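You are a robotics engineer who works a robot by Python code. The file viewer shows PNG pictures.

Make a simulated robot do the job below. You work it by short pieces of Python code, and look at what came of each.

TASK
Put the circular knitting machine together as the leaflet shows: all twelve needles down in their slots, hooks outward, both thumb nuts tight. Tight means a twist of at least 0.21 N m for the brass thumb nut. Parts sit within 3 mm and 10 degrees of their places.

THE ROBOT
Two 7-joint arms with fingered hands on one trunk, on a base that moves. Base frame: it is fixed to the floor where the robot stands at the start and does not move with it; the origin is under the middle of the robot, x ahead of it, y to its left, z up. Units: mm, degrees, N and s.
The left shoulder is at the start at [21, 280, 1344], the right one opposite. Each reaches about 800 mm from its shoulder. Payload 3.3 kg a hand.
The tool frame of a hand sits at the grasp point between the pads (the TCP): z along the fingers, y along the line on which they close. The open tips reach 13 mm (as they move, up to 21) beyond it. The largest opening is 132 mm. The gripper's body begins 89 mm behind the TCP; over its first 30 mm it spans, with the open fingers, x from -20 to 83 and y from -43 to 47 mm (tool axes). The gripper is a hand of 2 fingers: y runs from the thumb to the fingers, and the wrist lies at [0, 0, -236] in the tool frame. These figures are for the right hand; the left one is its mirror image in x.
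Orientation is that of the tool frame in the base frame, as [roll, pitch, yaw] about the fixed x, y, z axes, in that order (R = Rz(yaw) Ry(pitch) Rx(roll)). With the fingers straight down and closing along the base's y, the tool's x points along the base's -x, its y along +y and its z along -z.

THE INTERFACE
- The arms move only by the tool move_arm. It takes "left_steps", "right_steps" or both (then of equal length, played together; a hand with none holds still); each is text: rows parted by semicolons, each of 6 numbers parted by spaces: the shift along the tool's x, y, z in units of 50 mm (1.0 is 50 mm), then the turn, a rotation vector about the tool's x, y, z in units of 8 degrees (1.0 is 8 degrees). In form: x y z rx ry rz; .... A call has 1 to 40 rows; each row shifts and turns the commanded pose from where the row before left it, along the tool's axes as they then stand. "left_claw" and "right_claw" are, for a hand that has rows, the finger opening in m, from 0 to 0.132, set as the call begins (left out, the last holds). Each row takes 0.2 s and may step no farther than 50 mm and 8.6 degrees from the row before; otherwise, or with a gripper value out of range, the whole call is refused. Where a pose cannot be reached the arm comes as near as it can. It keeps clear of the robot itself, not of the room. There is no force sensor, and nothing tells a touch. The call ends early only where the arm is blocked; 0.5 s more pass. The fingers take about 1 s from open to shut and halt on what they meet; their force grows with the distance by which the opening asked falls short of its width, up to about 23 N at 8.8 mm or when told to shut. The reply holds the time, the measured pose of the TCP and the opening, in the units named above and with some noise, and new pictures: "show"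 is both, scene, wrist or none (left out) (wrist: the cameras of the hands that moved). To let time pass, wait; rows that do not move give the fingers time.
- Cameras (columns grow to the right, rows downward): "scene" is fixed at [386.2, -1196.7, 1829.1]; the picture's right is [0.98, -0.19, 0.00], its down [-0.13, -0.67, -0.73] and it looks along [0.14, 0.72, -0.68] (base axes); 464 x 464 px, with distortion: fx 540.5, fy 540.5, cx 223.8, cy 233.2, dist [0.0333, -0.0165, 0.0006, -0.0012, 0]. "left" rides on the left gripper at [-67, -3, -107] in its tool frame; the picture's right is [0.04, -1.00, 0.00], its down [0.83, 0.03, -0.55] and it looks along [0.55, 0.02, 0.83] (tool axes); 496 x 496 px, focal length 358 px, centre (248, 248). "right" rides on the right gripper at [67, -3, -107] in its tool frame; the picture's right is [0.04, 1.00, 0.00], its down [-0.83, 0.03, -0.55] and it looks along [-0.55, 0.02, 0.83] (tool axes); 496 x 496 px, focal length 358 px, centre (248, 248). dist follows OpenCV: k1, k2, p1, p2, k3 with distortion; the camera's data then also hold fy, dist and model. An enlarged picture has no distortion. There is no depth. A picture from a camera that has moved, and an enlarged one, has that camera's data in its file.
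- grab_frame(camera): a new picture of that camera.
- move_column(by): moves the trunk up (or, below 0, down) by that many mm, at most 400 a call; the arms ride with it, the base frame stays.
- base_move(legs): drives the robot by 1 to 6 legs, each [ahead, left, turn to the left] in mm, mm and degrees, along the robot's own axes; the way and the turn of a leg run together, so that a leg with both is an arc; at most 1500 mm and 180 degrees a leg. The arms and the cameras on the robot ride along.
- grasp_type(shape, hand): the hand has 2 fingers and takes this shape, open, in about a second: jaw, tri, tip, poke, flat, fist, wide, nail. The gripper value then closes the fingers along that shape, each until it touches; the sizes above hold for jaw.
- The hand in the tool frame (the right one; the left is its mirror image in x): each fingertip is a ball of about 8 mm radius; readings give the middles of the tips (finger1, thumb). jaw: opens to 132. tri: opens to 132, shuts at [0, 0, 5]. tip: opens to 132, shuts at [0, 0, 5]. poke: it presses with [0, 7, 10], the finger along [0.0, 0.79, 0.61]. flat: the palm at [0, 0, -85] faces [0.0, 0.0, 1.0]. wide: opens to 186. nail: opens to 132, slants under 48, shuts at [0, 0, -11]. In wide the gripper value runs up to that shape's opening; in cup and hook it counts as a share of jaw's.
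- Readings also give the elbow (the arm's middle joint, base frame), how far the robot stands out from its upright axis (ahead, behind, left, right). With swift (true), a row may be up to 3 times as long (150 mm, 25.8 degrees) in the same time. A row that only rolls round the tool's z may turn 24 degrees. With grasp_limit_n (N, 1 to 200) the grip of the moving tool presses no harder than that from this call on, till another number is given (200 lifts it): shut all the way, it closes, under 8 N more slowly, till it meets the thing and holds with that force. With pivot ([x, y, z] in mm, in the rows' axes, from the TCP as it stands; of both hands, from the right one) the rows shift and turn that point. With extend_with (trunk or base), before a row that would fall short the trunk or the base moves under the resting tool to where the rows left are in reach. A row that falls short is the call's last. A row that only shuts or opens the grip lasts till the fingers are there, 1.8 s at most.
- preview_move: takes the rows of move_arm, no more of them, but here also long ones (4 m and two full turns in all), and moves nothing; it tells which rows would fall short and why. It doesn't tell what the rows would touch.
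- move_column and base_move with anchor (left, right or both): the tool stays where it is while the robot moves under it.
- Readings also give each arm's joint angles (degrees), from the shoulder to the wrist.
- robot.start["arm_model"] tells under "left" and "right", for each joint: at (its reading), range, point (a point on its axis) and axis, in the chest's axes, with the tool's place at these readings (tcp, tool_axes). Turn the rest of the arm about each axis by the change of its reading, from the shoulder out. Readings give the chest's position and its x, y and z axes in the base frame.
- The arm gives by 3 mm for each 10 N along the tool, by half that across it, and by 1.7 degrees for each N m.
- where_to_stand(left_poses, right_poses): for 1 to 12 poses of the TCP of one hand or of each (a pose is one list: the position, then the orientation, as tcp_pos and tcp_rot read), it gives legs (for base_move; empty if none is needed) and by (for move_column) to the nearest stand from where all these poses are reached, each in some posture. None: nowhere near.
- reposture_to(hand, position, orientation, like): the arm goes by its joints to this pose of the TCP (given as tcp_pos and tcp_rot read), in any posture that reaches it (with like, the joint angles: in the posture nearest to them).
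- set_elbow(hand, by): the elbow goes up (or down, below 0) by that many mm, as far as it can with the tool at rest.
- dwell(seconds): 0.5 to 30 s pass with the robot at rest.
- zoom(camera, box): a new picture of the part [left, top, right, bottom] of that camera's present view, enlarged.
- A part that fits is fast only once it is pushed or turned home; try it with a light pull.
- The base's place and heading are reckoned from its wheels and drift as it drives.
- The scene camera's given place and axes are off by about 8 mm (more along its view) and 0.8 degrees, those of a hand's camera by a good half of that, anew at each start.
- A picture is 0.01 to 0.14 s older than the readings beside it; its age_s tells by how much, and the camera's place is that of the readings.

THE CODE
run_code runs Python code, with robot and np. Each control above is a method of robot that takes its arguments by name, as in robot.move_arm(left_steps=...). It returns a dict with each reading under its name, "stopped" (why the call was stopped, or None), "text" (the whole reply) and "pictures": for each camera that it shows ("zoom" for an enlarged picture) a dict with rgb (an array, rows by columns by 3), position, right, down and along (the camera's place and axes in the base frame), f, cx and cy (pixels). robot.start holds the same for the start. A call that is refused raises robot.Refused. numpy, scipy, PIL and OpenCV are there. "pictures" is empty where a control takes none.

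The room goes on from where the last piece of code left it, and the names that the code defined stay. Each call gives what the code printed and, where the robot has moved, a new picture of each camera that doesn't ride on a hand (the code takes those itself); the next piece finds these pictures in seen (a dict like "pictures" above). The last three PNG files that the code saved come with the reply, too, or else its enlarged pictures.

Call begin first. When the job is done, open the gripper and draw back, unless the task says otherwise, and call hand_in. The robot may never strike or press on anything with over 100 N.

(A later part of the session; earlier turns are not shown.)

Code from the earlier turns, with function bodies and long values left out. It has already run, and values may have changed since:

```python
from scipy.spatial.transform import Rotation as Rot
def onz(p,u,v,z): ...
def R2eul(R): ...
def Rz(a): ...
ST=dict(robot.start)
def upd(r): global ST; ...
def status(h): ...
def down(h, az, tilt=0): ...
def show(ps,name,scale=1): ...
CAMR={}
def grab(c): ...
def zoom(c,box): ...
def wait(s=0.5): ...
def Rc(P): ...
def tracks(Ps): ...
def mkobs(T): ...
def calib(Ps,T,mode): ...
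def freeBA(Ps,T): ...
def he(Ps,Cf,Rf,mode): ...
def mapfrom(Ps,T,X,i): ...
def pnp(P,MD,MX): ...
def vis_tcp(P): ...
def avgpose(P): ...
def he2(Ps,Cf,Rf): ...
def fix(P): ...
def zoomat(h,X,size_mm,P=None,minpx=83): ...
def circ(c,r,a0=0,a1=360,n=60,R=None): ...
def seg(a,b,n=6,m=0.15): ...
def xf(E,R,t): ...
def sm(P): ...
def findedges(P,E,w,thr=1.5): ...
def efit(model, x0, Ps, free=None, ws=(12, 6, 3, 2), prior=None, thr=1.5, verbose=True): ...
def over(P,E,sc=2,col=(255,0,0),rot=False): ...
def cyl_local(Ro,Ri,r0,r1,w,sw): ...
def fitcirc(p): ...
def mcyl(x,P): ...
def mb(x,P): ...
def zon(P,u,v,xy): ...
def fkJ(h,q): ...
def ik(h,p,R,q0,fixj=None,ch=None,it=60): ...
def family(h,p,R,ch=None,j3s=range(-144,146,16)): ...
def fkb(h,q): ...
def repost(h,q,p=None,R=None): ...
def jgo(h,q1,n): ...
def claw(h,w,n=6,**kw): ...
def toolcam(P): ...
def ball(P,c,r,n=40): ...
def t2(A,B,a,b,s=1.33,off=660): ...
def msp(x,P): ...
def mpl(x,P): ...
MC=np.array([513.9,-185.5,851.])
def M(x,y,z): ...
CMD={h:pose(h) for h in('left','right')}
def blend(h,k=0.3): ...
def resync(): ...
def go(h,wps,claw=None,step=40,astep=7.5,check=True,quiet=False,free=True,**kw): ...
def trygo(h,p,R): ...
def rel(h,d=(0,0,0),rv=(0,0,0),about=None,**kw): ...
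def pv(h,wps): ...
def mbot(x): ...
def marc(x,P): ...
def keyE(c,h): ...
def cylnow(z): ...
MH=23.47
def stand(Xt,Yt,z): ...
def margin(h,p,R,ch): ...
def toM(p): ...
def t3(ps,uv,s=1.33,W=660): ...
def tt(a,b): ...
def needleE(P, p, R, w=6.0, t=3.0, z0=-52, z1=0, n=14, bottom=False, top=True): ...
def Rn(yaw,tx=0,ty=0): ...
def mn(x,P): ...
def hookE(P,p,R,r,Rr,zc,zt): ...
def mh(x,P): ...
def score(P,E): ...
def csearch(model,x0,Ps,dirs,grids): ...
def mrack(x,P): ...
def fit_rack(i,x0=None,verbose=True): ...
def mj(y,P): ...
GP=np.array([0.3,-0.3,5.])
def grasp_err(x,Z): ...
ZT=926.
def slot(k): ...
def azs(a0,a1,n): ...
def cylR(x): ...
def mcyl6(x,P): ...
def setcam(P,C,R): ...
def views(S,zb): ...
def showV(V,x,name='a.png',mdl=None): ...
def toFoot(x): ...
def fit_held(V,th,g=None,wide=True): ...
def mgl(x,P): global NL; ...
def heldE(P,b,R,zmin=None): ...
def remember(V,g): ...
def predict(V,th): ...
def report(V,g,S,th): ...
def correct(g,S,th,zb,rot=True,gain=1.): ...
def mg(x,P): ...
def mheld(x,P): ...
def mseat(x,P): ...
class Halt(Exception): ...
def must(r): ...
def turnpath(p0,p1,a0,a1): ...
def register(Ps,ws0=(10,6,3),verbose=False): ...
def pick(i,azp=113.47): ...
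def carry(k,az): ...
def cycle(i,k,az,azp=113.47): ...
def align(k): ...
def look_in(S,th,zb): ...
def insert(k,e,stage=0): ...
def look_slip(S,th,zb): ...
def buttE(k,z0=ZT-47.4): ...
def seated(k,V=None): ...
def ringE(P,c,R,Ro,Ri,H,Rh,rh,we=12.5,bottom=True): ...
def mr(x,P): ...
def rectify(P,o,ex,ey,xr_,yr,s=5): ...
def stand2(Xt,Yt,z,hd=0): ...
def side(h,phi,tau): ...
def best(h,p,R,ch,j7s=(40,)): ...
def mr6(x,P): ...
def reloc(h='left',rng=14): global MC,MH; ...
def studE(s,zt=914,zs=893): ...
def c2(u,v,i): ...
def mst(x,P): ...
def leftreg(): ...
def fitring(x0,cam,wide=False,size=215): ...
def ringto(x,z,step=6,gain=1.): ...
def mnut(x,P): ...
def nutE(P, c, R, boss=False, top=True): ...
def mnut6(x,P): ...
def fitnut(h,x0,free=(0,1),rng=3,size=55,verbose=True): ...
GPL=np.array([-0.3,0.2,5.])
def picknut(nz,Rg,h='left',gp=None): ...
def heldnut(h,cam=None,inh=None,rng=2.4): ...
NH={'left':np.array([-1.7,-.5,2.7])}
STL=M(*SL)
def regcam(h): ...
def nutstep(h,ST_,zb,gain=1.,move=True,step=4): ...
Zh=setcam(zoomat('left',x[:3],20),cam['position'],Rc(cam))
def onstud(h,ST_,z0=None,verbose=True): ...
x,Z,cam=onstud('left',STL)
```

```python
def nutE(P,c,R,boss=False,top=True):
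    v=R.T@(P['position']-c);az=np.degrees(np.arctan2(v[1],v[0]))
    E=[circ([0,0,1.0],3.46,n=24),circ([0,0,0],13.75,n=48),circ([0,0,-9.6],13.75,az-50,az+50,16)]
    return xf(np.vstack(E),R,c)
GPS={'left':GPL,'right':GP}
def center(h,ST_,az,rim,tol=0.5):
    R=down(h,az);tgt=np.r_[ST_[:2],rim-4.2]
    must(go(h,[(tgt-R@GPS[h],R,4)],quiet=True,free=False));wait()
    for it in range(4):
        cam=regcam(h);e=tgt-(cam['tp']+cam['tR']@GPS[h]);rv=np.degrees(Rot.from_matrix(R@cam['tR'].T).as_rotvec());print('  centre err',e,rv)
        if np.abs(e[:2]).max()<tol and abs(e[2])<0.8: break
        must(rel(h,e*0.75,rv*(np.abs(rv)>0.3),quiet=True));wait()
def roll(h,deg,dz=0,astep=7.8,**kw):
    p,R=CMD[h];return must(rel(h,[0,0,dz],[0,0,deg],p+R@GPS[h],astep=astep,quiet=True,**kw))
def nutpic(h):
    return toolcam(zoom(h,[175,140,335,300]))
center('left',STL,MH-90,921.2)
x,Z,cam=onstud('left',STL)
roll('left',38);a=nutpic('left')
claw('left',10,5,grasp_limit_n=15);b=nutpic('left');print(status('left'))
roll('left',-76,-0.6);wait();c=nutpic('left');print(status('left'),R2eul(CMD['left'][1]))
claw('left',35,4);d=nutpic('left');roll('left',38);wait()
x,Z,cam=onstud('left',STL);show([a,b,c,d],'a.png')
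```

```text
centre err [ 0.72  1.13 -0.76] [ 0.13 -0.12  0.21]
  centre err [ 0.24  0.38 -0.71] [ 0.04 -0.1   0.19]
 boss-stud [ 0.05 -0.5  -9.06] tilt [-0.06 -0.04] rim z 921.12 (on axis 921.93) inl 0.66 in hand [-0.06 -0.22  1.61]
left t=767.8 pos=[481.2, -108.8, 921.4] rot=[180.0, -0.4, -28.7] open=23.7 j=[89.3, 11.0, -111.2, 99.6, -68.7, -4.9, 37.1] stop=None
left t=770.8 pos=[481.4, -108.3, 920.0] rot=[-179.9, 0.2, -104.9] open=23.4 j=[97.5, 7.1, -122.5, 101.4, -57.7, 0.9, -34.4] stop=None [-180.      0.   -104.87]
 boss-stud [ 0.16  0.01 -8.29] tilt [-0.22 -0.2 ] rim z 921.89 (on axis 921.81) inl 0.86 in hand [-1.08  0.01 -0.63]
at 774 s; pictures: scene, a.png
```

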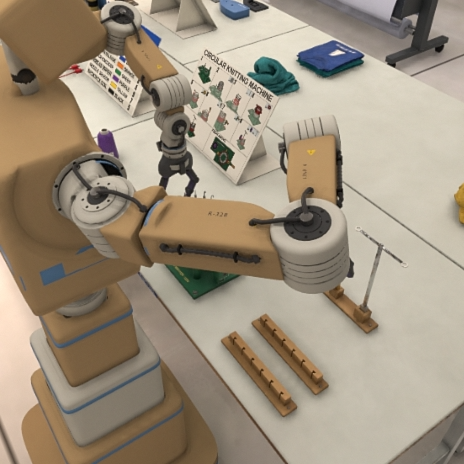

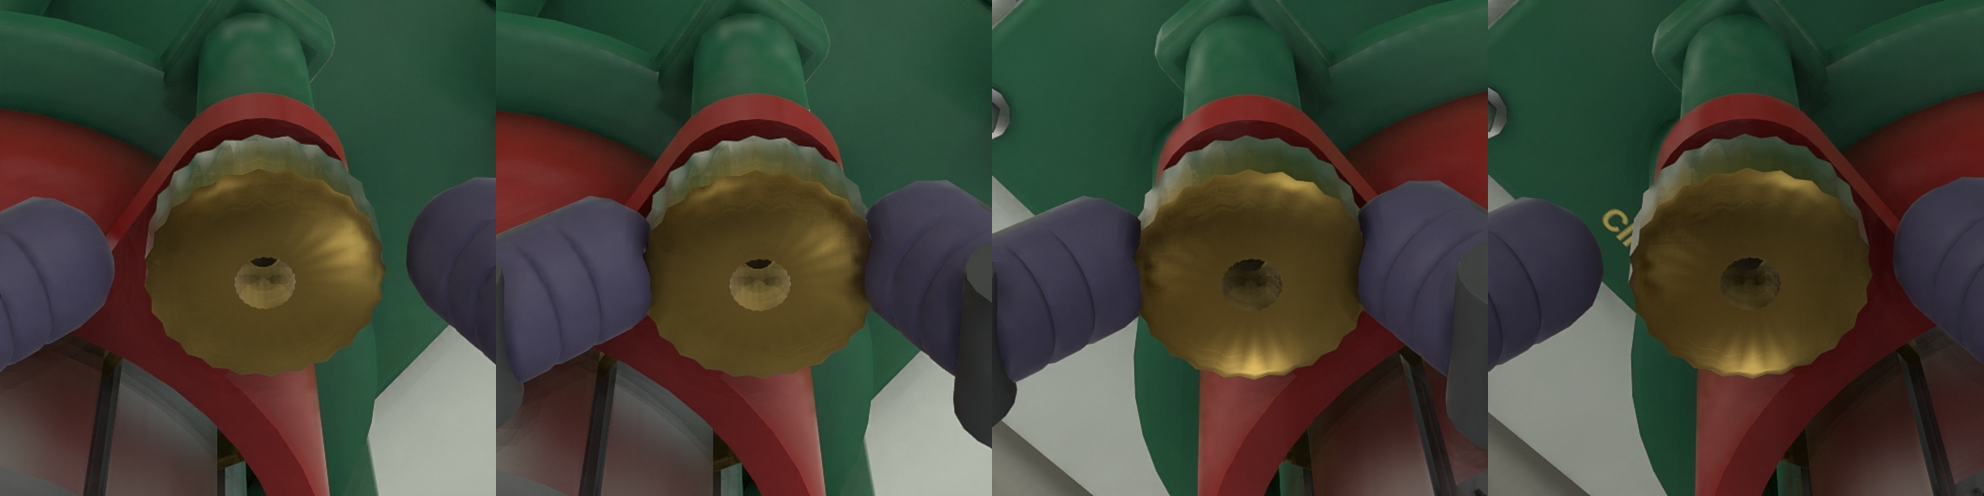

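```python
def knurl(Z,x0=None):
    # phase of the 24 teeth in the tool frame, from a tool-frame picture
    def m(x,P):
        R=np.diag([1,-1,-1.]);return nutE(P,x[:3],R)
    x=np.array([0,0,0.8]) if x0 is None else x0
    x=csearch(m,x,[Z],np.eye(3)[:2],[np.arange(-2.4,2.5,.4)]*2);x=efit(m,x,[Z],ws=(5,4,3),verbose=False)
    a=np.r_[np.arange(-50,50,.5),np.arange(130,230,.5)];ar=np.radians(a)
    E=np.c_[x+13.75*np.c_[np.cos(ar),np.sin(ar),0*ar],-np.sin(ar),np.cos(ar),0*ar]
    q,n,ok=findedges(Z,E,5,0.8);pts=np.array([onz(Z,u,v,x[2]) for u,v in q]);d=pts-x;r=np.hypot(d[:,0],d[:,1]);an=np.arctan2(d[:,1],d[:,0])
    A=np.c_[np.cos(24*an),np.sin(24*an),np.ones(len(an)),np.cos(an),np.sin(an)][ok];w=np.ones(ok.sum())
    for _ in range(5):
        s=np.linalg.lstsq(A*w[:,None],r[ok]*w,rcond=None)[0];w=1/np.sqrt(1+((A@s-r[ok])/.1)**2)
    return np.degrees(np.arctan2(s[1],s[0]))/24,np.hypot(s[0],s[1]),x
for Zk in(a,b,c,d): print(knurl(Zk))
def wrap15(d): return (d+7.5)%15-7.5
def stroke(h,amp=76,dz=-0.21,force=15):
    claw(h,10,5,grasp_limit_n=force);p0=knurl(nutpic(h))
    roll(h,-amp,dz);p1=knurl(nutpic(h));yaw=ST[h+'_tcp_rot'][2]-R2eul(CMD[h][1])[2]
    print('  slip %.2f'%wrap15(p1[0]-p0[0]),'amp %.2f'%p1[1],'nut in hand',p0[2],p1[2],'yaw lag %.2f'%((yaw+180)%360-180),'open',ST[h+'_opening'])
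    claw(h,35,4);roll(h,amp)
roll('left',38)
for i in range(5): stroke('left')
roll('left',-38);wait();x,Z,cam=onstud('left',STL)
```

```text
(np.float64(-1.254644615121091), np.float64(0.19988523378496806), array([ 0.02, -0.03,  0.77]))
(np.float64(-0.19215826207788803), np.float64(0.20154740296611937), array([-0.23,  0.12, -0.02]))
(np.float64(0.3656746886674753), np.float64(0.20962406693039823), array([-0.53,  0.61, -0.51]))
(np.float64(0.36417042819505574), np.float64(0.20786914675682838), array([-0.78,  0.3 , -0.66]))
  slip -2.34 amp 0.21 nut in hand [-0.42  0.06 -0.89] [-0.04  0.5   0.25] yaw lag 0.07 open 23.1
  slip 0.34 amp 0.21 nut in hand [-0.17  0.57 -0.06] [-0.62  0.24  0.17] yaw lag -0.13 open 22.5
  slip -2.53 amp 0.21 nut in hand [-0.08  0.19  0.26] [0.2  0.21 1.2 ] yaw lag -0.23 open 23.3
  slip 0.35 amp 0.21 nut in hand [-0.23  0.29  0.89] [-0.51  0.17  0.71] yaw lag 0.17 open 23.9
  slip -2.41 amp 0.21 nut in hand [-0.44  0.14  0.93] [ 0.03 -0.02  1.74] yaw lag -0.13 open 24.4
 boss-stud [-0.21  0.2  -9.21] tilt [-0.18  1.16] rim z 920.96 (on axis 920.78) inl 0.57 in hand [-0.25 -0.65  1.43]
at 818 s; pictures: scene, 1879_zoom.png, 1885_zoom.png, 1887_zoom.png
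```

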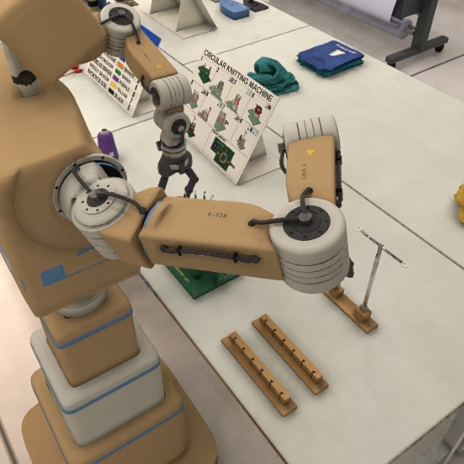

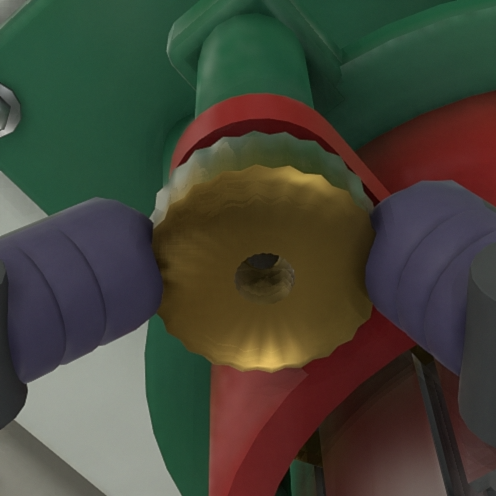

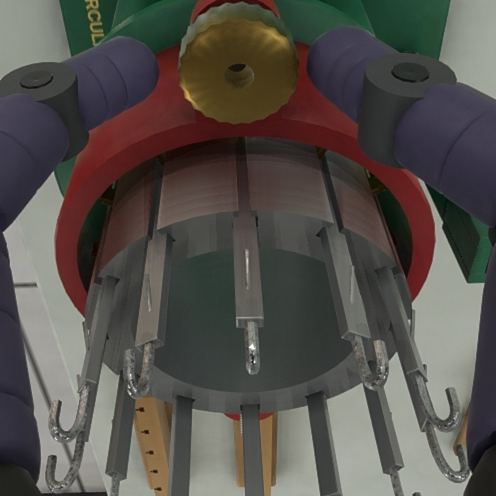

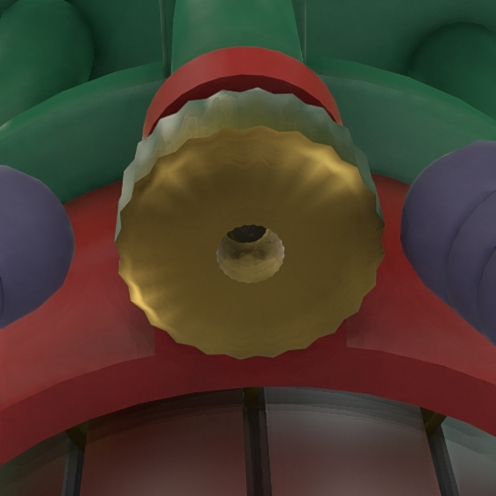

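```python
roll('left',38,-0.5)
for i in range(8): stroke('left')
roll('left',-38);wait();x,Z,cam=onstud('left',STL);show(over(Z,mnut6(x,Z),1),'a.png')
```

```text
slip 0.24 amp 0.21 nut in hand [0.13 0.11 0.31] [-0.17  0.36  0.69] yaw lag -0.13 open 22.7
  slip -2.61 amp 0.21 nut in hand [-0.37 -0.1   0.22] [0.02 0.1  1.45] yaw lag -0.13 open 23.7
  slip 0.25 amp 0.21 nut in hand [-0.41  0.39  0.31] [-0.71  0.21  0.61] yaw lag -0.33 open 23.6
  slip -2.45 amp 0.21 nut in hand [-0.12  0.09  0.37] [0.17 0.25 1.71] yaw lag 0.17 open 24.4
  slip 0.33 amp 0.21 nut in hand [-0.4  -0.02  0.85] [-0.61  0.13  1.17] yaw lag -0.13 open 24.7
  slip -2.38 amp 0.21 nut in hand [-0.82  0.25  1.19] [-0.42  0.09  2.63] yaw lag -0.23 open 25.3
  slip -0.60 amp 0.21 nut in hand [0.02 0.   1.73] [-0.3  -0.01  2.43] yaw lag -0.33 open 25.0
  slip -2.28 amp 0.22 nut in hand [-0.54  0.36  0.81] [0.   0.47 2.37] yaw lag -0.03 open 23.8
 boss-stud [  0.14  -0.68 -12.24] tilt [0.02 0.1 ] rim z 917.94 (on axis 919.23) inl 0.64 in hand [-0.44 -0.14  2.62]
at 885 s; pictures: scene, a.png
```

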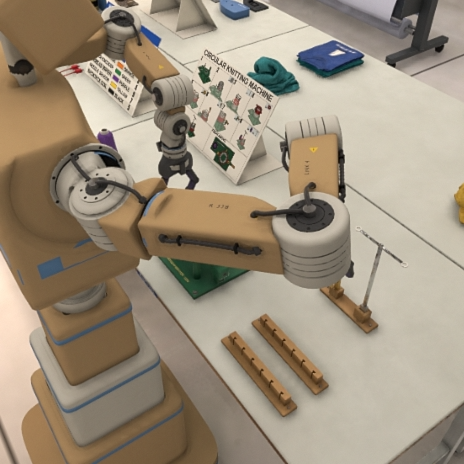

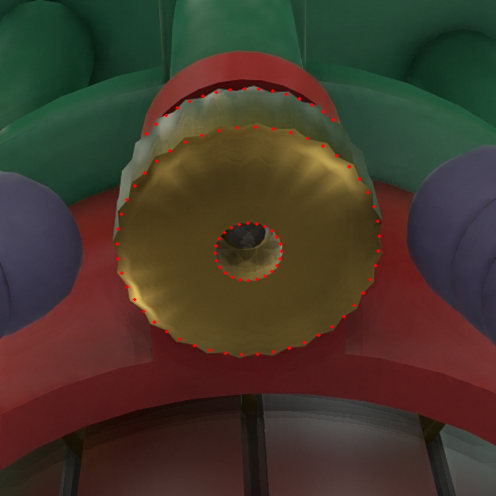

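```python
def fine(h,force,n=12,d=6.3,dz=-0.2,stop_slip=25):
    claw(h,10,5,grasp_limit_n=force);p=knurl(nutpic(h));tot=0;log=[];k=0
    for k in range(1,n+1):
        roll(h,-d,dz/n);P=nutpic(h);q=knurl(P,p[2]);s=(q[0]-p[0]+3.5+7.5)%15-7.5-3.5;tot+=s;p=q
        lag=lambda y:(y-R2eul(CMD[h][1])[2]+180)%360-180
        cy=R2eul(avgpose(P.get('raw',P) if False else grab(h))[1]@CAMR[h].T)[2]
        log.append((tot,lag(cy),ST[h+'_joint angles'][6]))
        if -tot>stop_slip: break
    L=np.array(log);print('slip',L[:,0]);print('lag ',L[:,1],'open',ST[h+'_opening'],p[2])
    claw(h,35,4);wait();cy=R2eul(avgpose(grab(h))[1]@CAMR[h].T)[2];print('lag after release %.2f'%lag(cy))
    roll(h,d*k);return -tot,P
roll('left',38,-1.2)
for i in range(6):
    s,P=fine('left',15)
    if s>12: break
show(P,'a.png')
```

```text
slip [0.04 0.04 0.02 0.08 0.11 0.16 0.27 0.47 0.51 0.59 0.6  0.58]
lag  [ 0.24  0.14  0.22 -0.17 -0.06  0.1   0.11 -0.01  0.14  0.05 -0.03  0.04] open 22.8 [-0.68  0.01  0.72]
lag after release 0.09
slip [-1.72 -1.93 -1.94 -2.07 -2.15 -2.23 -2.25 -2.28 -2.39 -2.47 -2.91 -3.05]
lag  [-0.05  0.13  0.29 -0.04 -0.09 -0.18 -0.09  0.02  0.14  0.09  0.04 -0.06] open 22.1 [0.3  0.54 2.76]
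lag after release -0.03
slip [-1.1  -0.94 -0.45 -0.6   0.6  -0.27 -0.27 -0.27 -0.19 -0.14 -0.09 -0.03]
lag  [ 0.16  0.08 -0.14  0.14 -0.12 -0.02 -0.16  0.07  0.05  0.17  0.2  -0.12] open 24.9 [-0.51  0.27  1.81]
lag after release -0.11
slip [-1.76 -1.92 -1.84 -2.05 -2.14 -2.27 -2.33 -2.42 -2.44 -2.58 -2.65 -2.67]
lag  [ 0.09  0.35  0.13  0.32 -0.09 -0.19  0.14  0.19  0.07  0.07  0.03 -0.04] open 24.6 [0.1  0.71 2.88]
lag after release 0.04
slip [-0.03  0.05  0.11  0.19  0.18  0.24  0.29  0.38  0.62  0.71  0.42  0.63]
lag  [-0.04  0.06  0.15  0.02  0.12 -0.07  0.05  0.06 -0.01 -0.1  -0.05 -0.08] open 24.1 [-0.61  0.28  1.25]
lag after release -0.01
slip [-1.86 -2.02 -2.   -2.17 -2.49 -2.67 -2.96 -3.37 -3.75 -4.2  -4.72 -5.35]
lag  [-0.02  0.13  0.26  0.16  0.14  0.28 -0.21 -0.03 -0.03  0.02  0.18  0.11] open 23.5 [-0.58  0.79  1.81]
lag after release -0.05
at 966 s; pictures: scene, a.png
```

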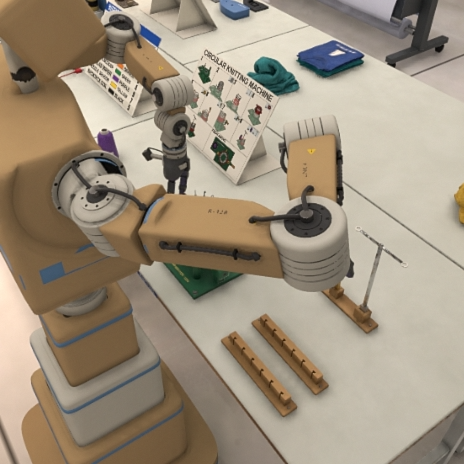

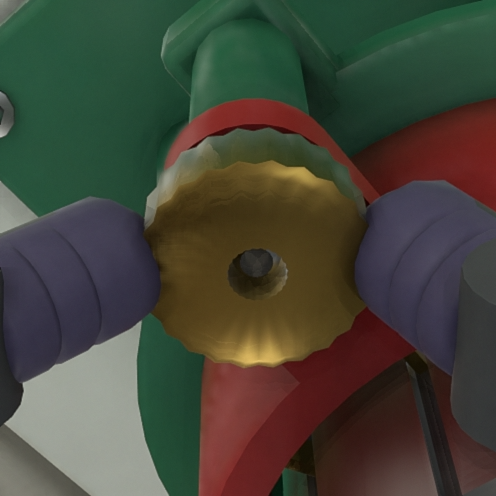

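```python
roll('left',0,-1.0)
s,P=fine('left',15,dz=-0.1);show(P,'a.png')
```

```text
slip [ -6.17 -10.92 -12.76 -13.77 -15.39 -16.68 -18.26 -19.63 -20.98 -21.87 -24.52 -25.41]
lag  [-0.03  0.25  0.15  0.14  0.37  0.27  0.34  0.49  0.11  0.29  0.56  0.31] open 22.0 [-0.37  0.34  1.49]
lag after release -0.03
at 979 s; pictures: scene, a.png
```

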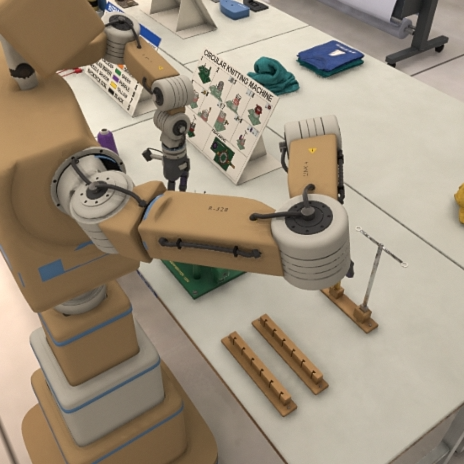

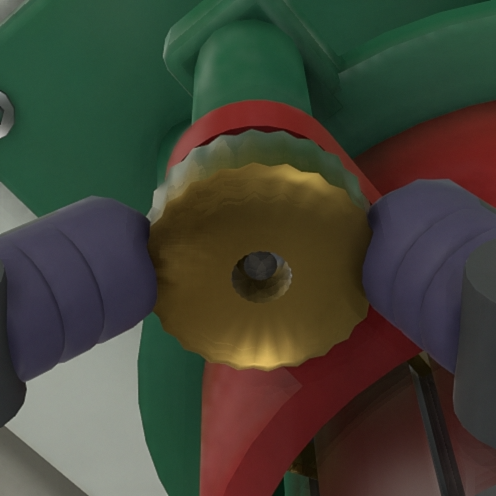

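```python
s,P=fine('left',23,dz=-0.1,stop_slip=35);show(P,'a.png')
```

```text
slip [ -5.55  -9.93 -11.47 -12.42 -13.89 -14.51 -15.67 -16.6  -13.75 -19.34 -25.95 -32.7 ]
lag  [ 0.13  0.61  0.53  0.27  0.47  0.43  0.58  0.26  0.13  0.5   0.3  -0.03] open 23.1 [-4.03  0.47  2.72]
lag after release 0.05
at 993 s; pictures: scene, a.png
```

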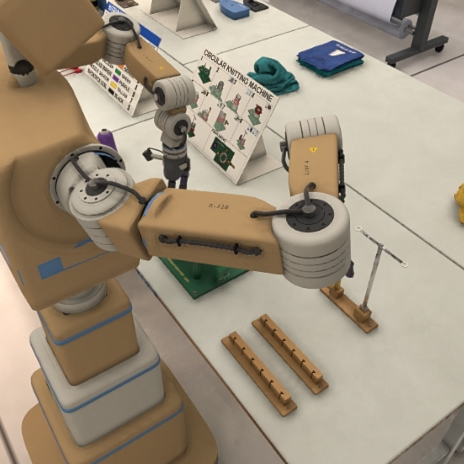

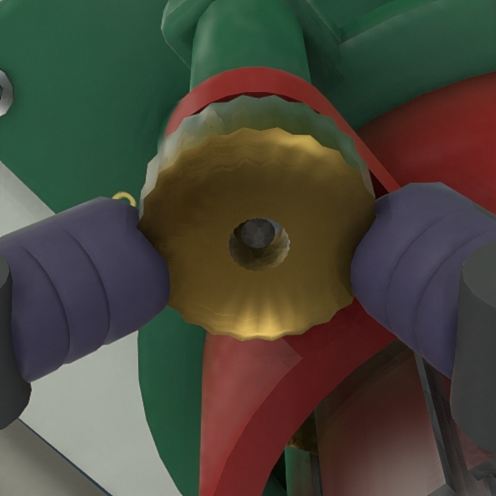

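```python
def camyaw(h):
    c=regcam(h);return R2eul(c['tR'])[2],c
def test_tight(h,ST_,az0,rim,steps=(7,5,5,5),force=23):
    center(h,ST_,az0,rim,tol=0.45)
    y0,c=camyaw(h);c0=R2eul(CMD[h][1])[2];k0=knurl(nutpic(h));p=k0;tot=0;turn=0
    claw(h,10,5,grasp_limit_n=force)
    for d in steps:
        roll(h,-d);turn+=d;q=knurl(nutpic(h),p[2]);tot+=(q[0]-p[0]+3.5+7.5)%15-7.5-3.5;p=q;y,c=camyaw(h)
        lag=((y-y0)+turn+180)%360-180;print(' hand %d  nut turned %.1f  lag %.2f deg = %.2f Nm'%(turn,turn+tot-lag,lag,lag/1.7),q[2],ST[h+'_opening'])
    claw(h,35,4);wait();y,c=camyaw(h);q=knurl(nutpic(h),p[2]);tot+=wrap15(q[0]-p[0]);print(' released: lag %.2f nut turned %.1f'%(((y-y0)+turn+180)%360-180,turn+tot))
    return nutpic(h)
P=test_tight('left',STL,MH-90+12,917.5);show(P,'a.png')
```

```text
centre err [ 0.01  0.8  -5.15] [ 0.05 -0.12  0.12]
  centre err [ 0.54  0.86 -1.01] [ 0.04 -0.14  0.1 ]
  centre err [-0.14  0.11 -0.84] [ 0.04 -0.18  0.1 ]
  centre err [ 0.14 -0.8   0.39] [ 0.03 -0.16  0.08]
 hand 7  nut turned 0.3  lag 0.32 deg = 0.19 Nm [-0.72  0.04 -0.02] 25.3
 hand 12  nut turned 0.7  lag 0.39 deg = 0.23 Nm [0.02 0.13 1.08] 25.3
 hand 17  nut turned 1.2  lag 0.68 deg = 0.40 Nm [-0.57  0.07  0.25] 25.3
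 hand 22  nut turned 4.4  lag 0.73 deg = 0.43 Nm [ 0.07 -0.01  1.23] 25.4
 released: lag 0.15 nut turned 3.8
at 1004 s; pictures: scene, a.png
```

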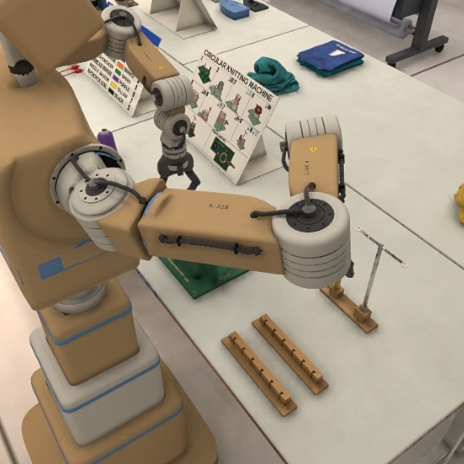

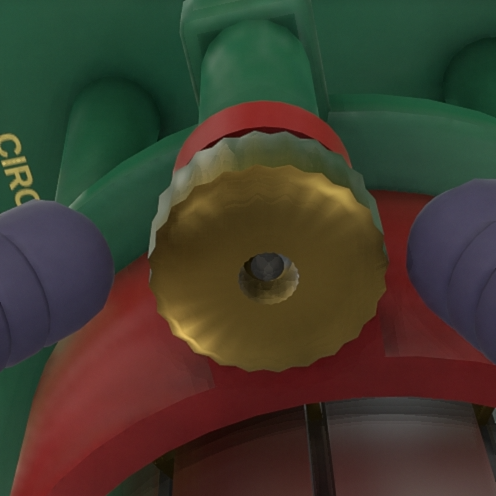

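```python
must(rel('left',[0,0,85],step=12,free=True));must(go('left',[(M(-30,230,1080),down('left',-40,5))]))
n2=M(213,86,775.1)
for Yt in(150,230):
  for hd in(15,25,35):
    for z in(1200,1260):
        m,q,P=best('right',n2,down('right',MH+50),stand2(-320,Yt,z,hd))
        if q is not None: print(Yt,hd,z,round(m),q.round(),toM(P[3]).round())
for n,p,R in [('stud',M(0,-87.5,920),down('right',MH+90)),('feed',M(233,-297,850),down('right',MH)),('mast',M(242,-400,850),down('right',MH))]:
  for Xt,Yt,hd in((-330,60,0),(-330,0,0),(-320,-100,0),(-320,-100,15),(-320,0,15)):
    m,q,P=best('right',p,R,stand2(Xt,Yt,1300 if n=='stud' else 1230,hd))
    if q is not None: print(n,Xt,Yt,hd,round(m),q.round())
```

```text
left t=1007.0 pos=[481.3, -109.1, 1002.4] rot=[179.8, 0.1, -76.8] open=37.0 j=[103.5, 11.7, -110.2, 107.4, -69.5, 7.2, -4.1] stop=None err [-0.83 -0.55  4.06] [0.05 0.22 0.07]
left t=1008.6 pos=[397.9, 10.2, 1083.9] rot=[180.0, -5.1, -40.1] open=37.0 j=[121.4, 47.0, -112.7, 132.9, -71.3, 13.7, 22.8] stop=None err [-0.43 -0.11  3.9 ] [-0.06 -0.08 -0.1 ]
150 15 1200 8 [  83.    0. -125.   37.  -62.   23.    9.] [  46.  -18. 1152.]
150 25 1200 28 [  89.   22. -125.   68.  -56.   12.   25.] [ 108.  -57. 1182.]
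150 25 1260 26 [  79.   18. -125.   56.  -52.   11.   20.] [  98.  -39. 1195.]
150 35 1200 39 [  98.   35. -140.   88.  -45.    8.   38.] [ 151.  -52. 1217.]
150 35 1260 40 [  88.   32. -140.   78.  -39.    7.   36.] [ 148.  -34. 1231.]
230 15 1200 25 [  87.   17. -125.   58.  -57.   16.   11.] [  65.  -23. 1174.]
230 15 1260 18 [  82.   10. -140.   49.  -42.   24.   18.] [  57.    6. 1199.]
230 25 1200 39 [  97.   32. -140.   81.  -45.   12.   27.] [ 110.  -33. 1212.]
230 25 1260 37 [  87.   29. -140.   71.  -39.   12.   25.] [ 109.  -15. 1225.]
230 35 1200 37 [ 100.   51. -140.   95.  -47.    3.   28.] [ 145.  -48. 1215.]
230 35 1260 45 [  88.   46. -140.   86.  -39.    2.   26.] [ 148.  -26. 1235.]
stud -330 60 0 19 [ 100.   11. -125.  108.  -56.    0.    4.]
stud -330 0 0 13 [  91.    5. -110.   98.  -70.   -2.    3.]
stud -320 -100 0 -7 [  90.  -15. -110.   79.  -70.    4.    5.]
stud -320 -100 15 9 [  91.    1. -110.   99.  -70.   -2.   23.]
stud -320 0 15 23 [ 100.   15. -125.  120.  -57.   -7.   25.]
feed -320 -100 15 30 [  99.   22. -140.   65.  -49.   26.   64.]
feed -320 0 15 33 [ 100.   35. -140.   66.  -51.   24.   51.]
mast -320 -100 15 33 [  98.   34. -140.   61.  -51.   27.   49.]
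mast -320 0 15 25 [  95.   42. -140.   50.  -54.   31.   32.]
at 1009 s; pictures: scene
```

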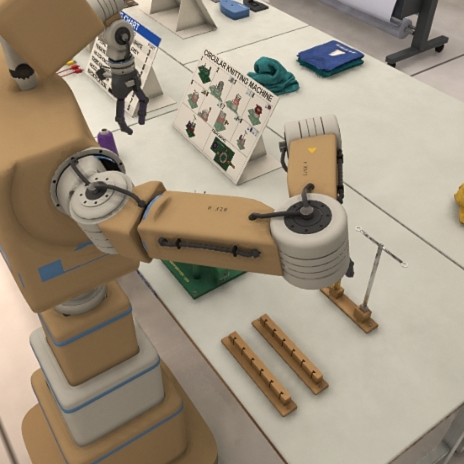

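```python
resync();upd(robot.grasp_type(shape='jaw',hand='right'))
r=upd(robot.base_move(legs=[[15,220,0],[0,0,26]]));print(ST['robot x, y, heading'],r['stopped'])
r=upd(robot.move_column(by=-70));wait();resync();print(toM(ST['chest position']),toM(CMD['right'][0]))
Rg=down('right',MH+45)
must(go('right',[(M(200,75,960),Rg),(M(200,75,850),Rg,20)],claw=44));wait()
nz,Z=fitnut('right',np.r_[n2,0,0],rng=16,size=110);nz,Z=fitnut('right',nz,free=(0,1,2));print(toM(nz[:3]))
show([grab('right'),over(Z,mnut6(nz,Z),1)],'a.png',1.5)
```

```text
[141.9, -143.5, 48.6] None
[-317.08  192.63 1251.7 ] [ 157.05   35.6  1011.5 ]
right t=1016.8 pos=[669.6, -41.8, 849.5] rot=[179.9, -0.1, -111.6] open=36.6 j=[93.3, 36.0, -119.8, 84.0, -62.0, 4.8, 28.9] stop=None err [-1.13  0.1  -0.5 ] [-0.06  0.13  0.27]
fit [677.52 -24.44 775.1    0.     0.  ] med 0.62 inl 0.88
fit [677.71 -23.87 773.67   0.     0.  ] med 0.34 inl 0.64
[213.5   88.83 773.67]
at 1017 s; pictures: scene, a.png
```

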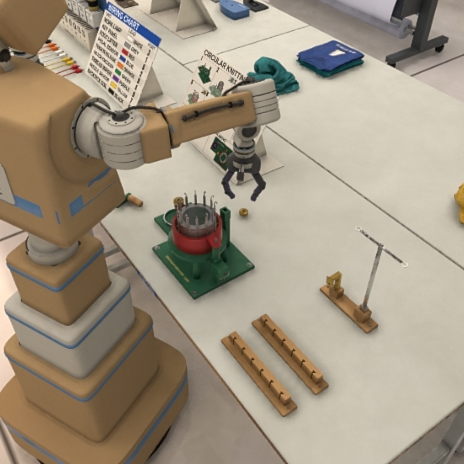

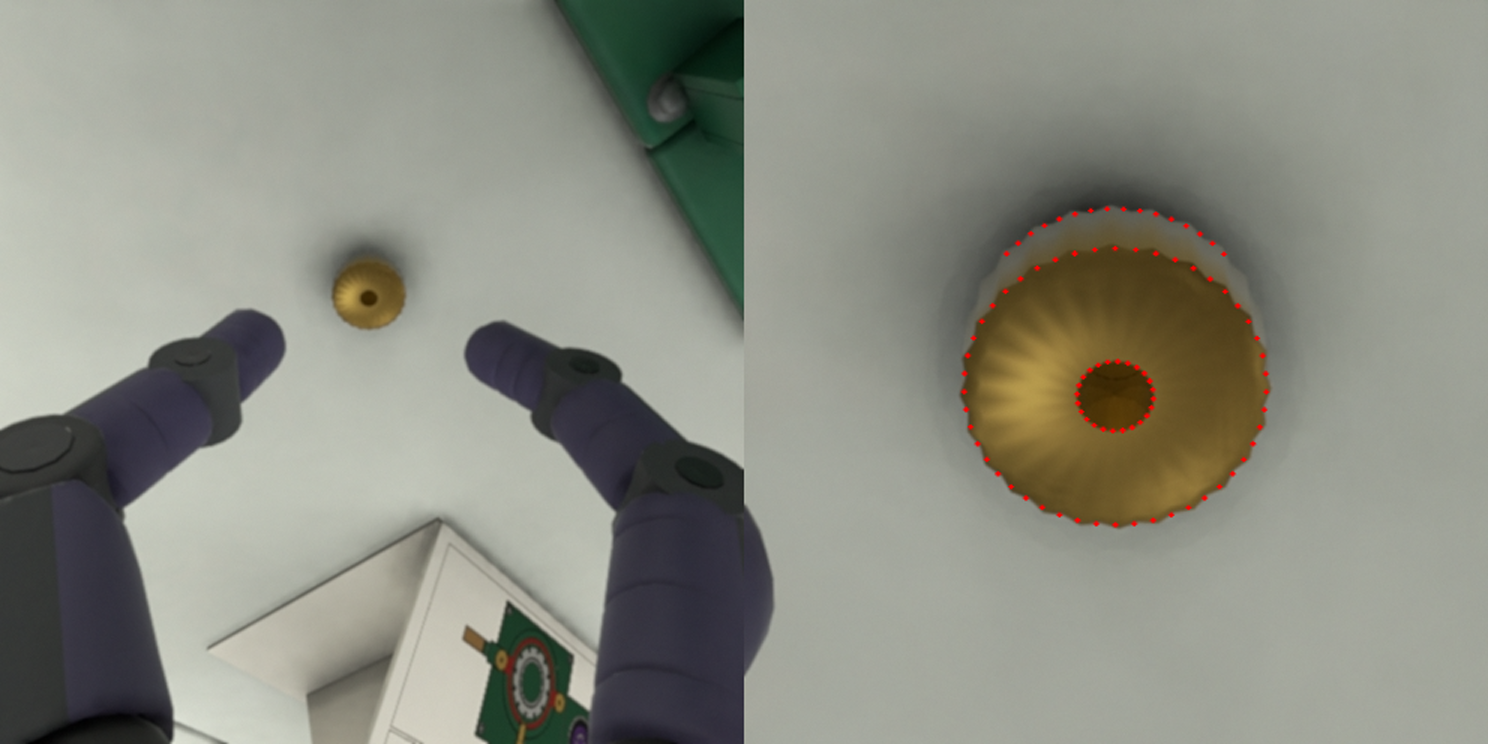

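```python
nz,Z=picknut(nz,Rg,'right',GP);print(status('right'))
claw('right',31,3);claw('right',10,6,grasp_limit_n=10);print(ST['right_opening'],ST['right_fingertips'])
must(rel('right',[0,0,25],step=5));wait()
NH['right']=np.array([0.3,-0.3,2.]);x,Z2=heldnut('right');print(NH['right'],x[3:],efit.inl)
show([over(Z,mnut6(nz,Z),1.5),over(Z2,mnut6(x,Z2),1.5)],'a.png')
```

```text
right t=1018.5 pos=[677.8, -22.2, 799.1] rot=[-179.9, 0.1, -112.1] open=38.8 j=[85.6, 29.4, -120.8, 70.2, -56.7, 6.1, 24.7] stop=None err [ 0.09  1.67 -0.9 ] [ 0.06 -0.13 -0.23]
fit [677.95 -24.36 775.1    0.     0.  ] med 0.95 inl 0.51
[ 2.2   0.13 22.58]
fit [677.99 -25.27 775.1    0.     0.  ] med 1.12 inl 0.43
[-0.05  0.09 -1.63]
fit [677.69 -24.17 775.1    0.     0.  ] med 0.89 inl 0.55
[-0.49 -0.26  0.85]
right t=1021.6 pos=[676.6, -24.4, 778.9] rot=[-179.8, 0.2, -112.2] open=38.9 j=[82.4, 28.4, -121.2, 67.3, -54.3, 5.5, 23.6] stop=None
22.4 [[0.0, 19.2, 5.6], [-0.5, -20.0, 5.9]]
right t=1026.4 pos=[677.5, -24.8, 804.1] rot=[-179.8, 0.2, -112.2] open=22.4 j=[85.9, 30.5, -119.9, 72.0, -57.5, 5.0, 25.0] stop=None err [0.68 0.44 0.66] [ 0.09 -0.22 -0.26]
[-0.49 -0.38  2.38] [-0.13 -0.49] 0.7613636363636364
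at 1027 s; pictures: scene, a.png
```

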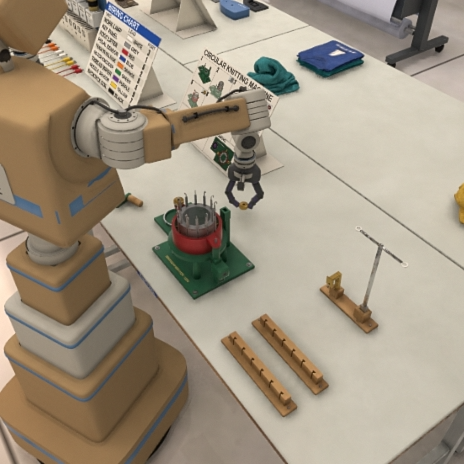

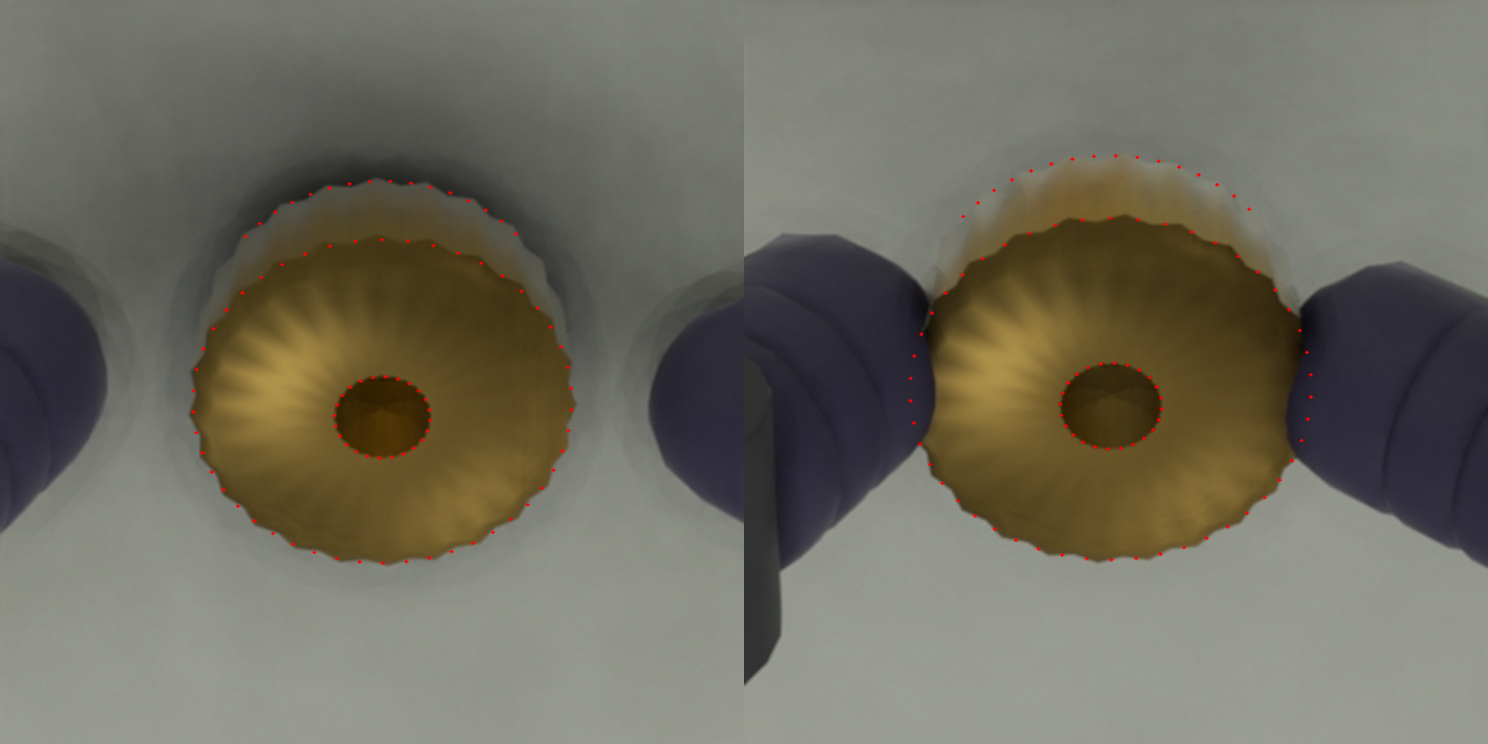

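```python
must(rel('right',[0,0,180],step=25,free=True))
r=upd(robot.move_column(by=60))
d=Rz(-10.5)@[-18,-150,0]
r=upd(robot.base_move(legs=[[0,0,-15],[float(d[0]),float(d[1]),0]]));print(ST['robot x, y, heading'],r['stopped']);wait();resync();print(toM(ST['chest position']),toM(CMD['right'][0]))
Rs_=down('right',MH+90)
must(go('right',[(M(0,-130,1010),Rs_,25)]));wait()
P,Z,x=reloc('right');show([P,over(Z,mcyl6(x,Z),1)],'a.png',1.5)
```

```text
right t=1029.0 pos=[675.6, -26.2, 985.1] rot=[-179.8, 0.3, -112.2] open=22.4 j=[112.1, 35.2, -119.1, 87.9, -74.0, 17.4, 31.5] stop=None err [-1.22 -0.96  1.66] [ 0.19 -0.26 -0.26]
[188.5, -289.6, 32.9] None
[-337.9    37.44 1310.6 ] [ 145.61 -205.05 1043.8 ]
right t=1035.8 pos=[567.8, -308.4, 1009.4] rot=[179.8, 0.3, -66.8] open=22.0 j=[109.3, 31.8, -114.5, 126.3, -68.9, 4.7, 11.6] stop=None err [ 0.49  0.57 -0.6 ] [0.2  0.3  0.07]
fit [ 518.19 -189.83  925.56   23.11    0.      0.  ] med 0.32 inl 0.69
shift [ 1.93 -0.41 -0.44 -0.01  0.    0.  ]
at 1036 s; pictures: scene, a.png
```

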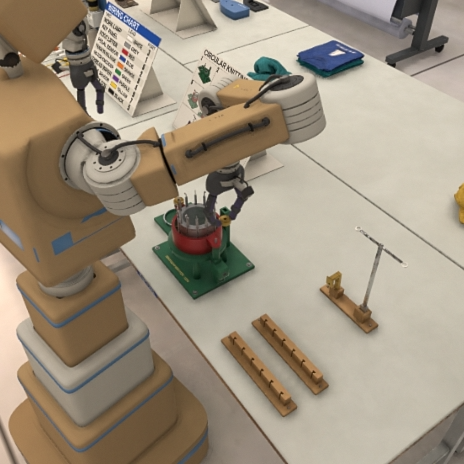

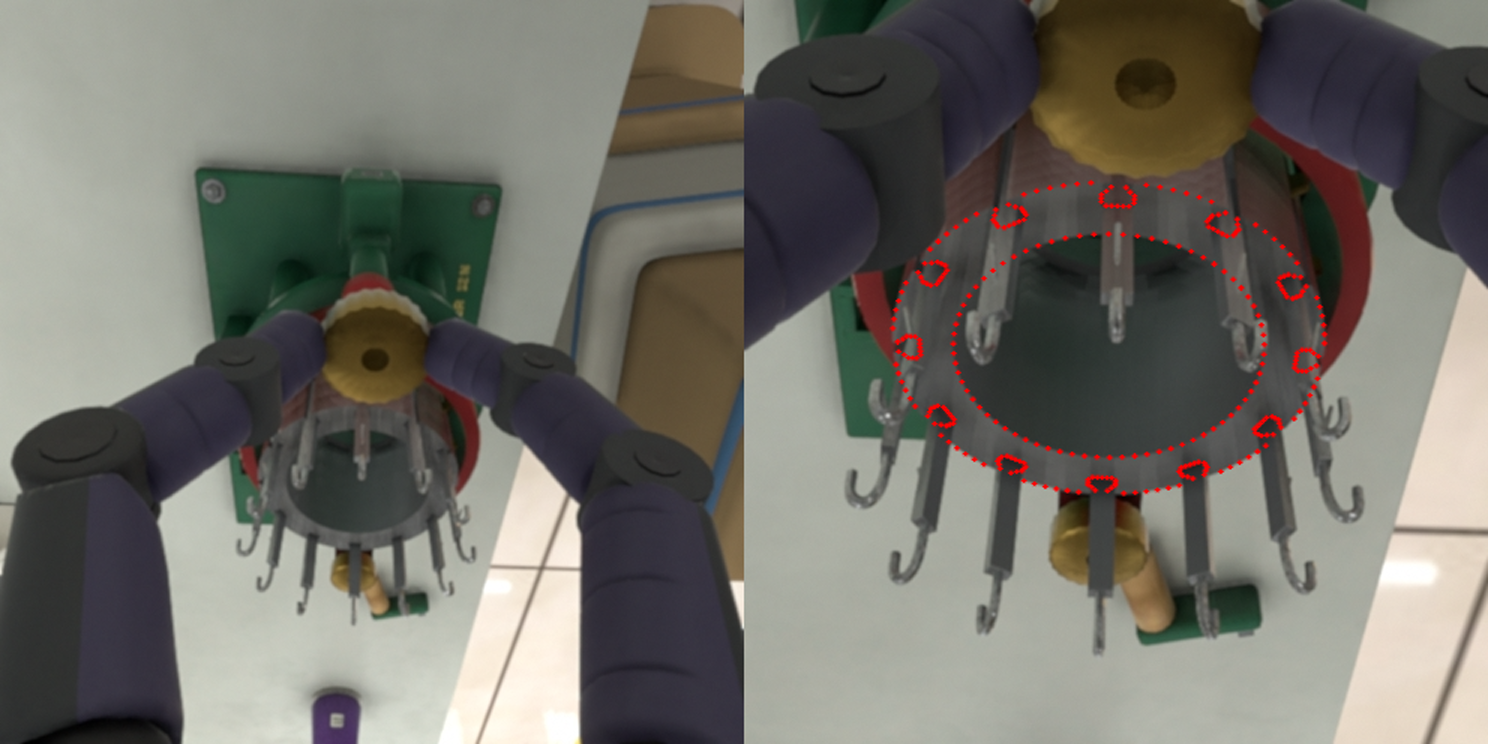

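```python
STR=M(-0.56,-87.3,916.08)
x,Z=heldnut('right');print(NH['right'],x[3:])
must(go('right',[(STR+[0,0,14+35]-Rs_@NH['right'],Rs_,15)]));wait()
cam=regcam('right');Zt=setcam(zoomat('right',STR,40),cam['position'],Rc(cam))
xx=efit(mst,[*STR,2],[Zt],free=[0,1],ws=(6,3,2));print(toM(xx[:3]))
if efit.inl>0.7 and np.linalg.norm(xx[:2]-STR[:2])<0.8:
    STR=(STR+xx[:3])/2
    e,x,Z,cam=nutstep('right',STR,5,step=8)
    e,x,Z,cam=nutstep('right',STR,2,.7)
    e,x,Z,cam=nutstep('right',STR,2,move=False)
show([over(Zt,mst(xx,0),1),over(Z,mnut6(x,Z),1),over(cam,mcyl6(np.r_[MC[:2],ZT,MH,0,0],0),1)],'a.png',1.33)
```

```text
[-0.57 -0.35  2.16] [-0.06 -0.1 ]
right t=1037.5 pos=[550.3, -270.0, 966.2] rot=[-180.0, -0.1, -66.7] open=22.0 j=[101.5, 22.0, -115.2, 118.3, -66.8, -0.8, 13.7] stop=None err [-1.64  1.21 -1.04] [-0.09 -0.04  0.17]
fit [ 552.22 -271.19  916.08    2.  ] med 0.83 inl 0.30
[ -0.64 -87.97 916.08]
at 1038 s; pictures: scene, a.png
```

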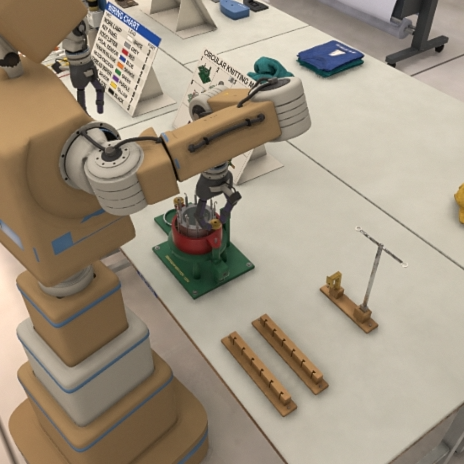

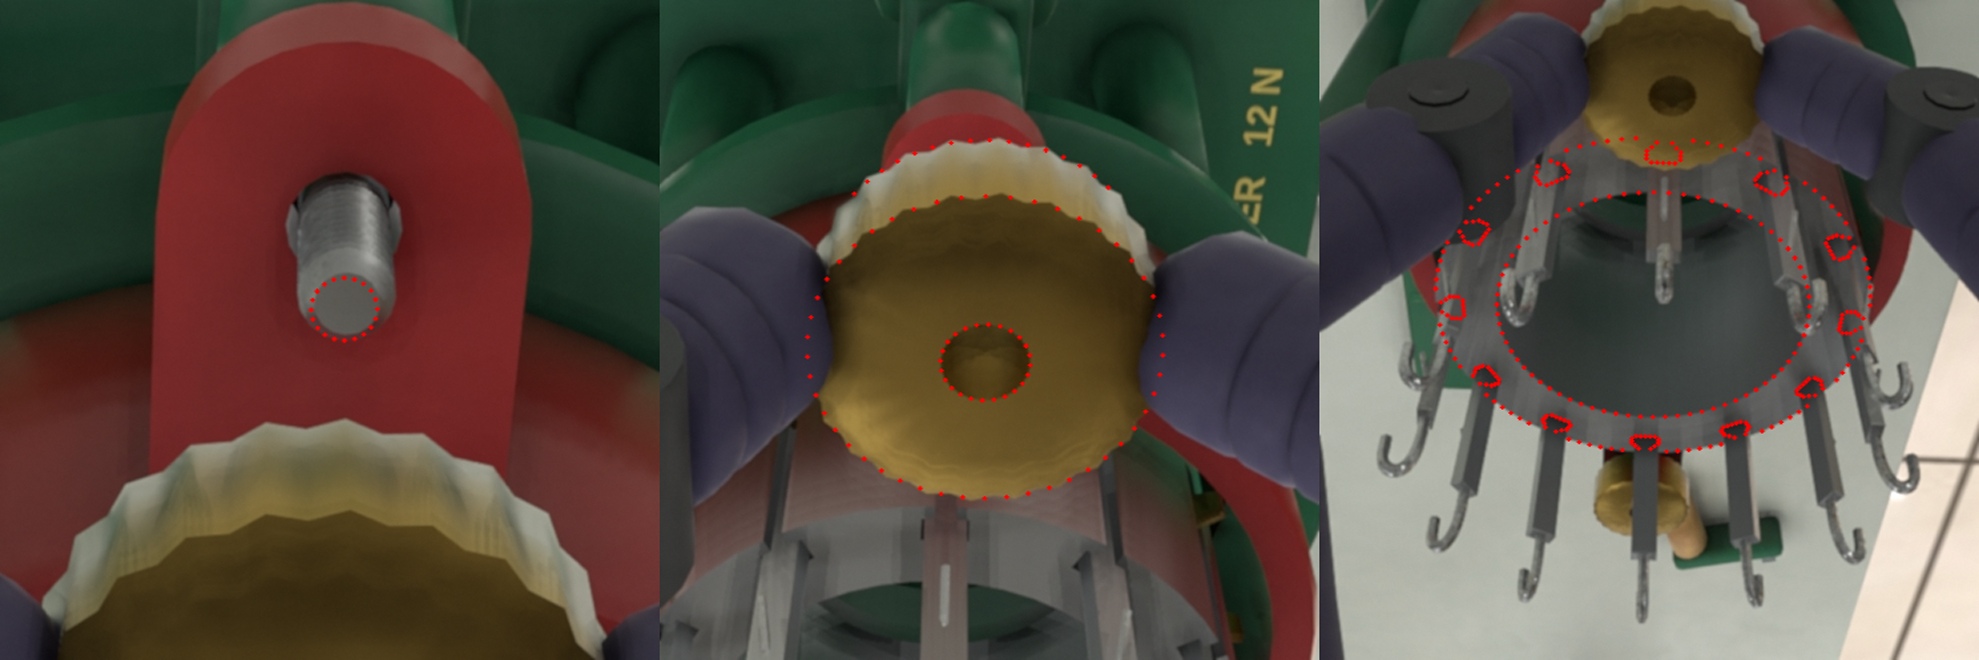

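```python
import inspect
print(STR,toM(STR),MC,MH)
status('right');status('left')
```

```text
[ 552.04 -270.54  916.08] [ -0.56 -87.3  916.08] [ 518.28 -190.03  851.  ] 23.11492605310693
at 1038 s; pictures: none, as the robot has not moved
```

```python
h='right'
STR=M(-0.55,-87.55,916.08)
e,x,Z,cam=nutstep(h,STR,5,step=8)
e,x,Z,cam=nutstep(h,STR,2,.7)
e,x,Z,cam=nutstep(h,STR,2,move=False)
print(status(h))
Z2=setcam(zoomat(h,STR+[0,0,5],70,minpx=120),cam['position'],Rc(cam))
show([over(Z,mnut6(x,Z),1),Z2['rgb']],'a.png')
```

```text
boss-stud [ 1.45  2.71 34.96] tilt [-0.18 -0.49] in hand [-0.6  -0.36  2.22] inl 0.72
 boss-stud [-0.6  -1.87  5.1 ] tilt [-0.44  0.93] in hand [-0.47 -0.65  2.31] inl 0.72
 boss-stud [-0.27 -0.51  2.22] tilt [ 0.04 -0.02] in hand [-0.43 -0.66  2.25] inl 0.72
right t=1041.5 pos=[551.4, -272.8, 933.8] rot=[-178.8, 0.1, -66.8] open=21.1 j=[96.6, 21.6, -117.5, 116.7, -64.9, -7.0, 12.1] stop=None
at 1041 s; pictures: scene, a.png
```

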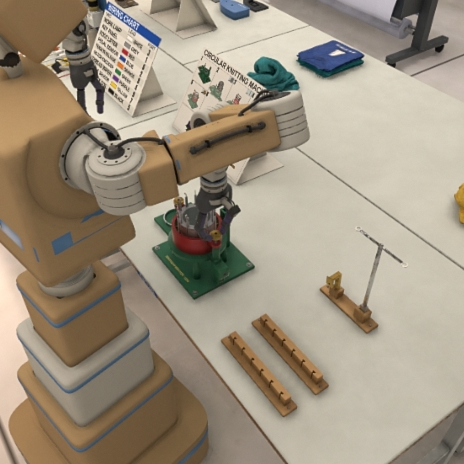

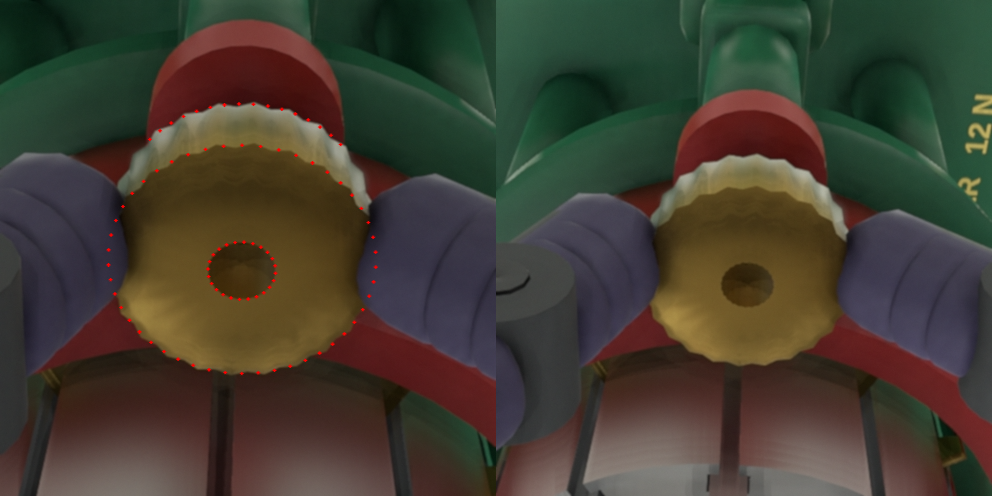

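```python
must(rel(h,Rz(MH)@[0.15,0.2,-3],step=1.5,quiet=True));wait()
e,x,Z,cam=nutstep(h,STR,2,move=False)
must(rel(h,[0,0,-2.5],step=1.5,quiet=True));wait()
e,x,Z1,cam=nutstep(h,STR,2,move=False)
print(status(h),CMD[h][0])
show([over(Z,mnut6(x,Z),1),over(Z1,mnut6(x,Z1),1)],'a.png')
```

```text
boss-stud [ 0.27 -0.47 -1.2 ] tilt [-1.07 -0.07] in hand [-0.37 -0.7   2.07] inl 0.66
 boss-stud [-0.09 -0.52 -3.46] tilt [-0.01 -1.31] in hand [-0.51 -0.16  2.15] inl 0.62
right t=1044.3 pos=[551.7, -272.2, 928.8] rot=[-178.8, 0.1, -66.8] open=21.5 j=[95.8, 21.5, -117.9, 115.9, -64.5, -7.7, 11.5] stop=None [ 550.84 -272.42  928.36]
at 1044 s; pictures: scene, a.png
```

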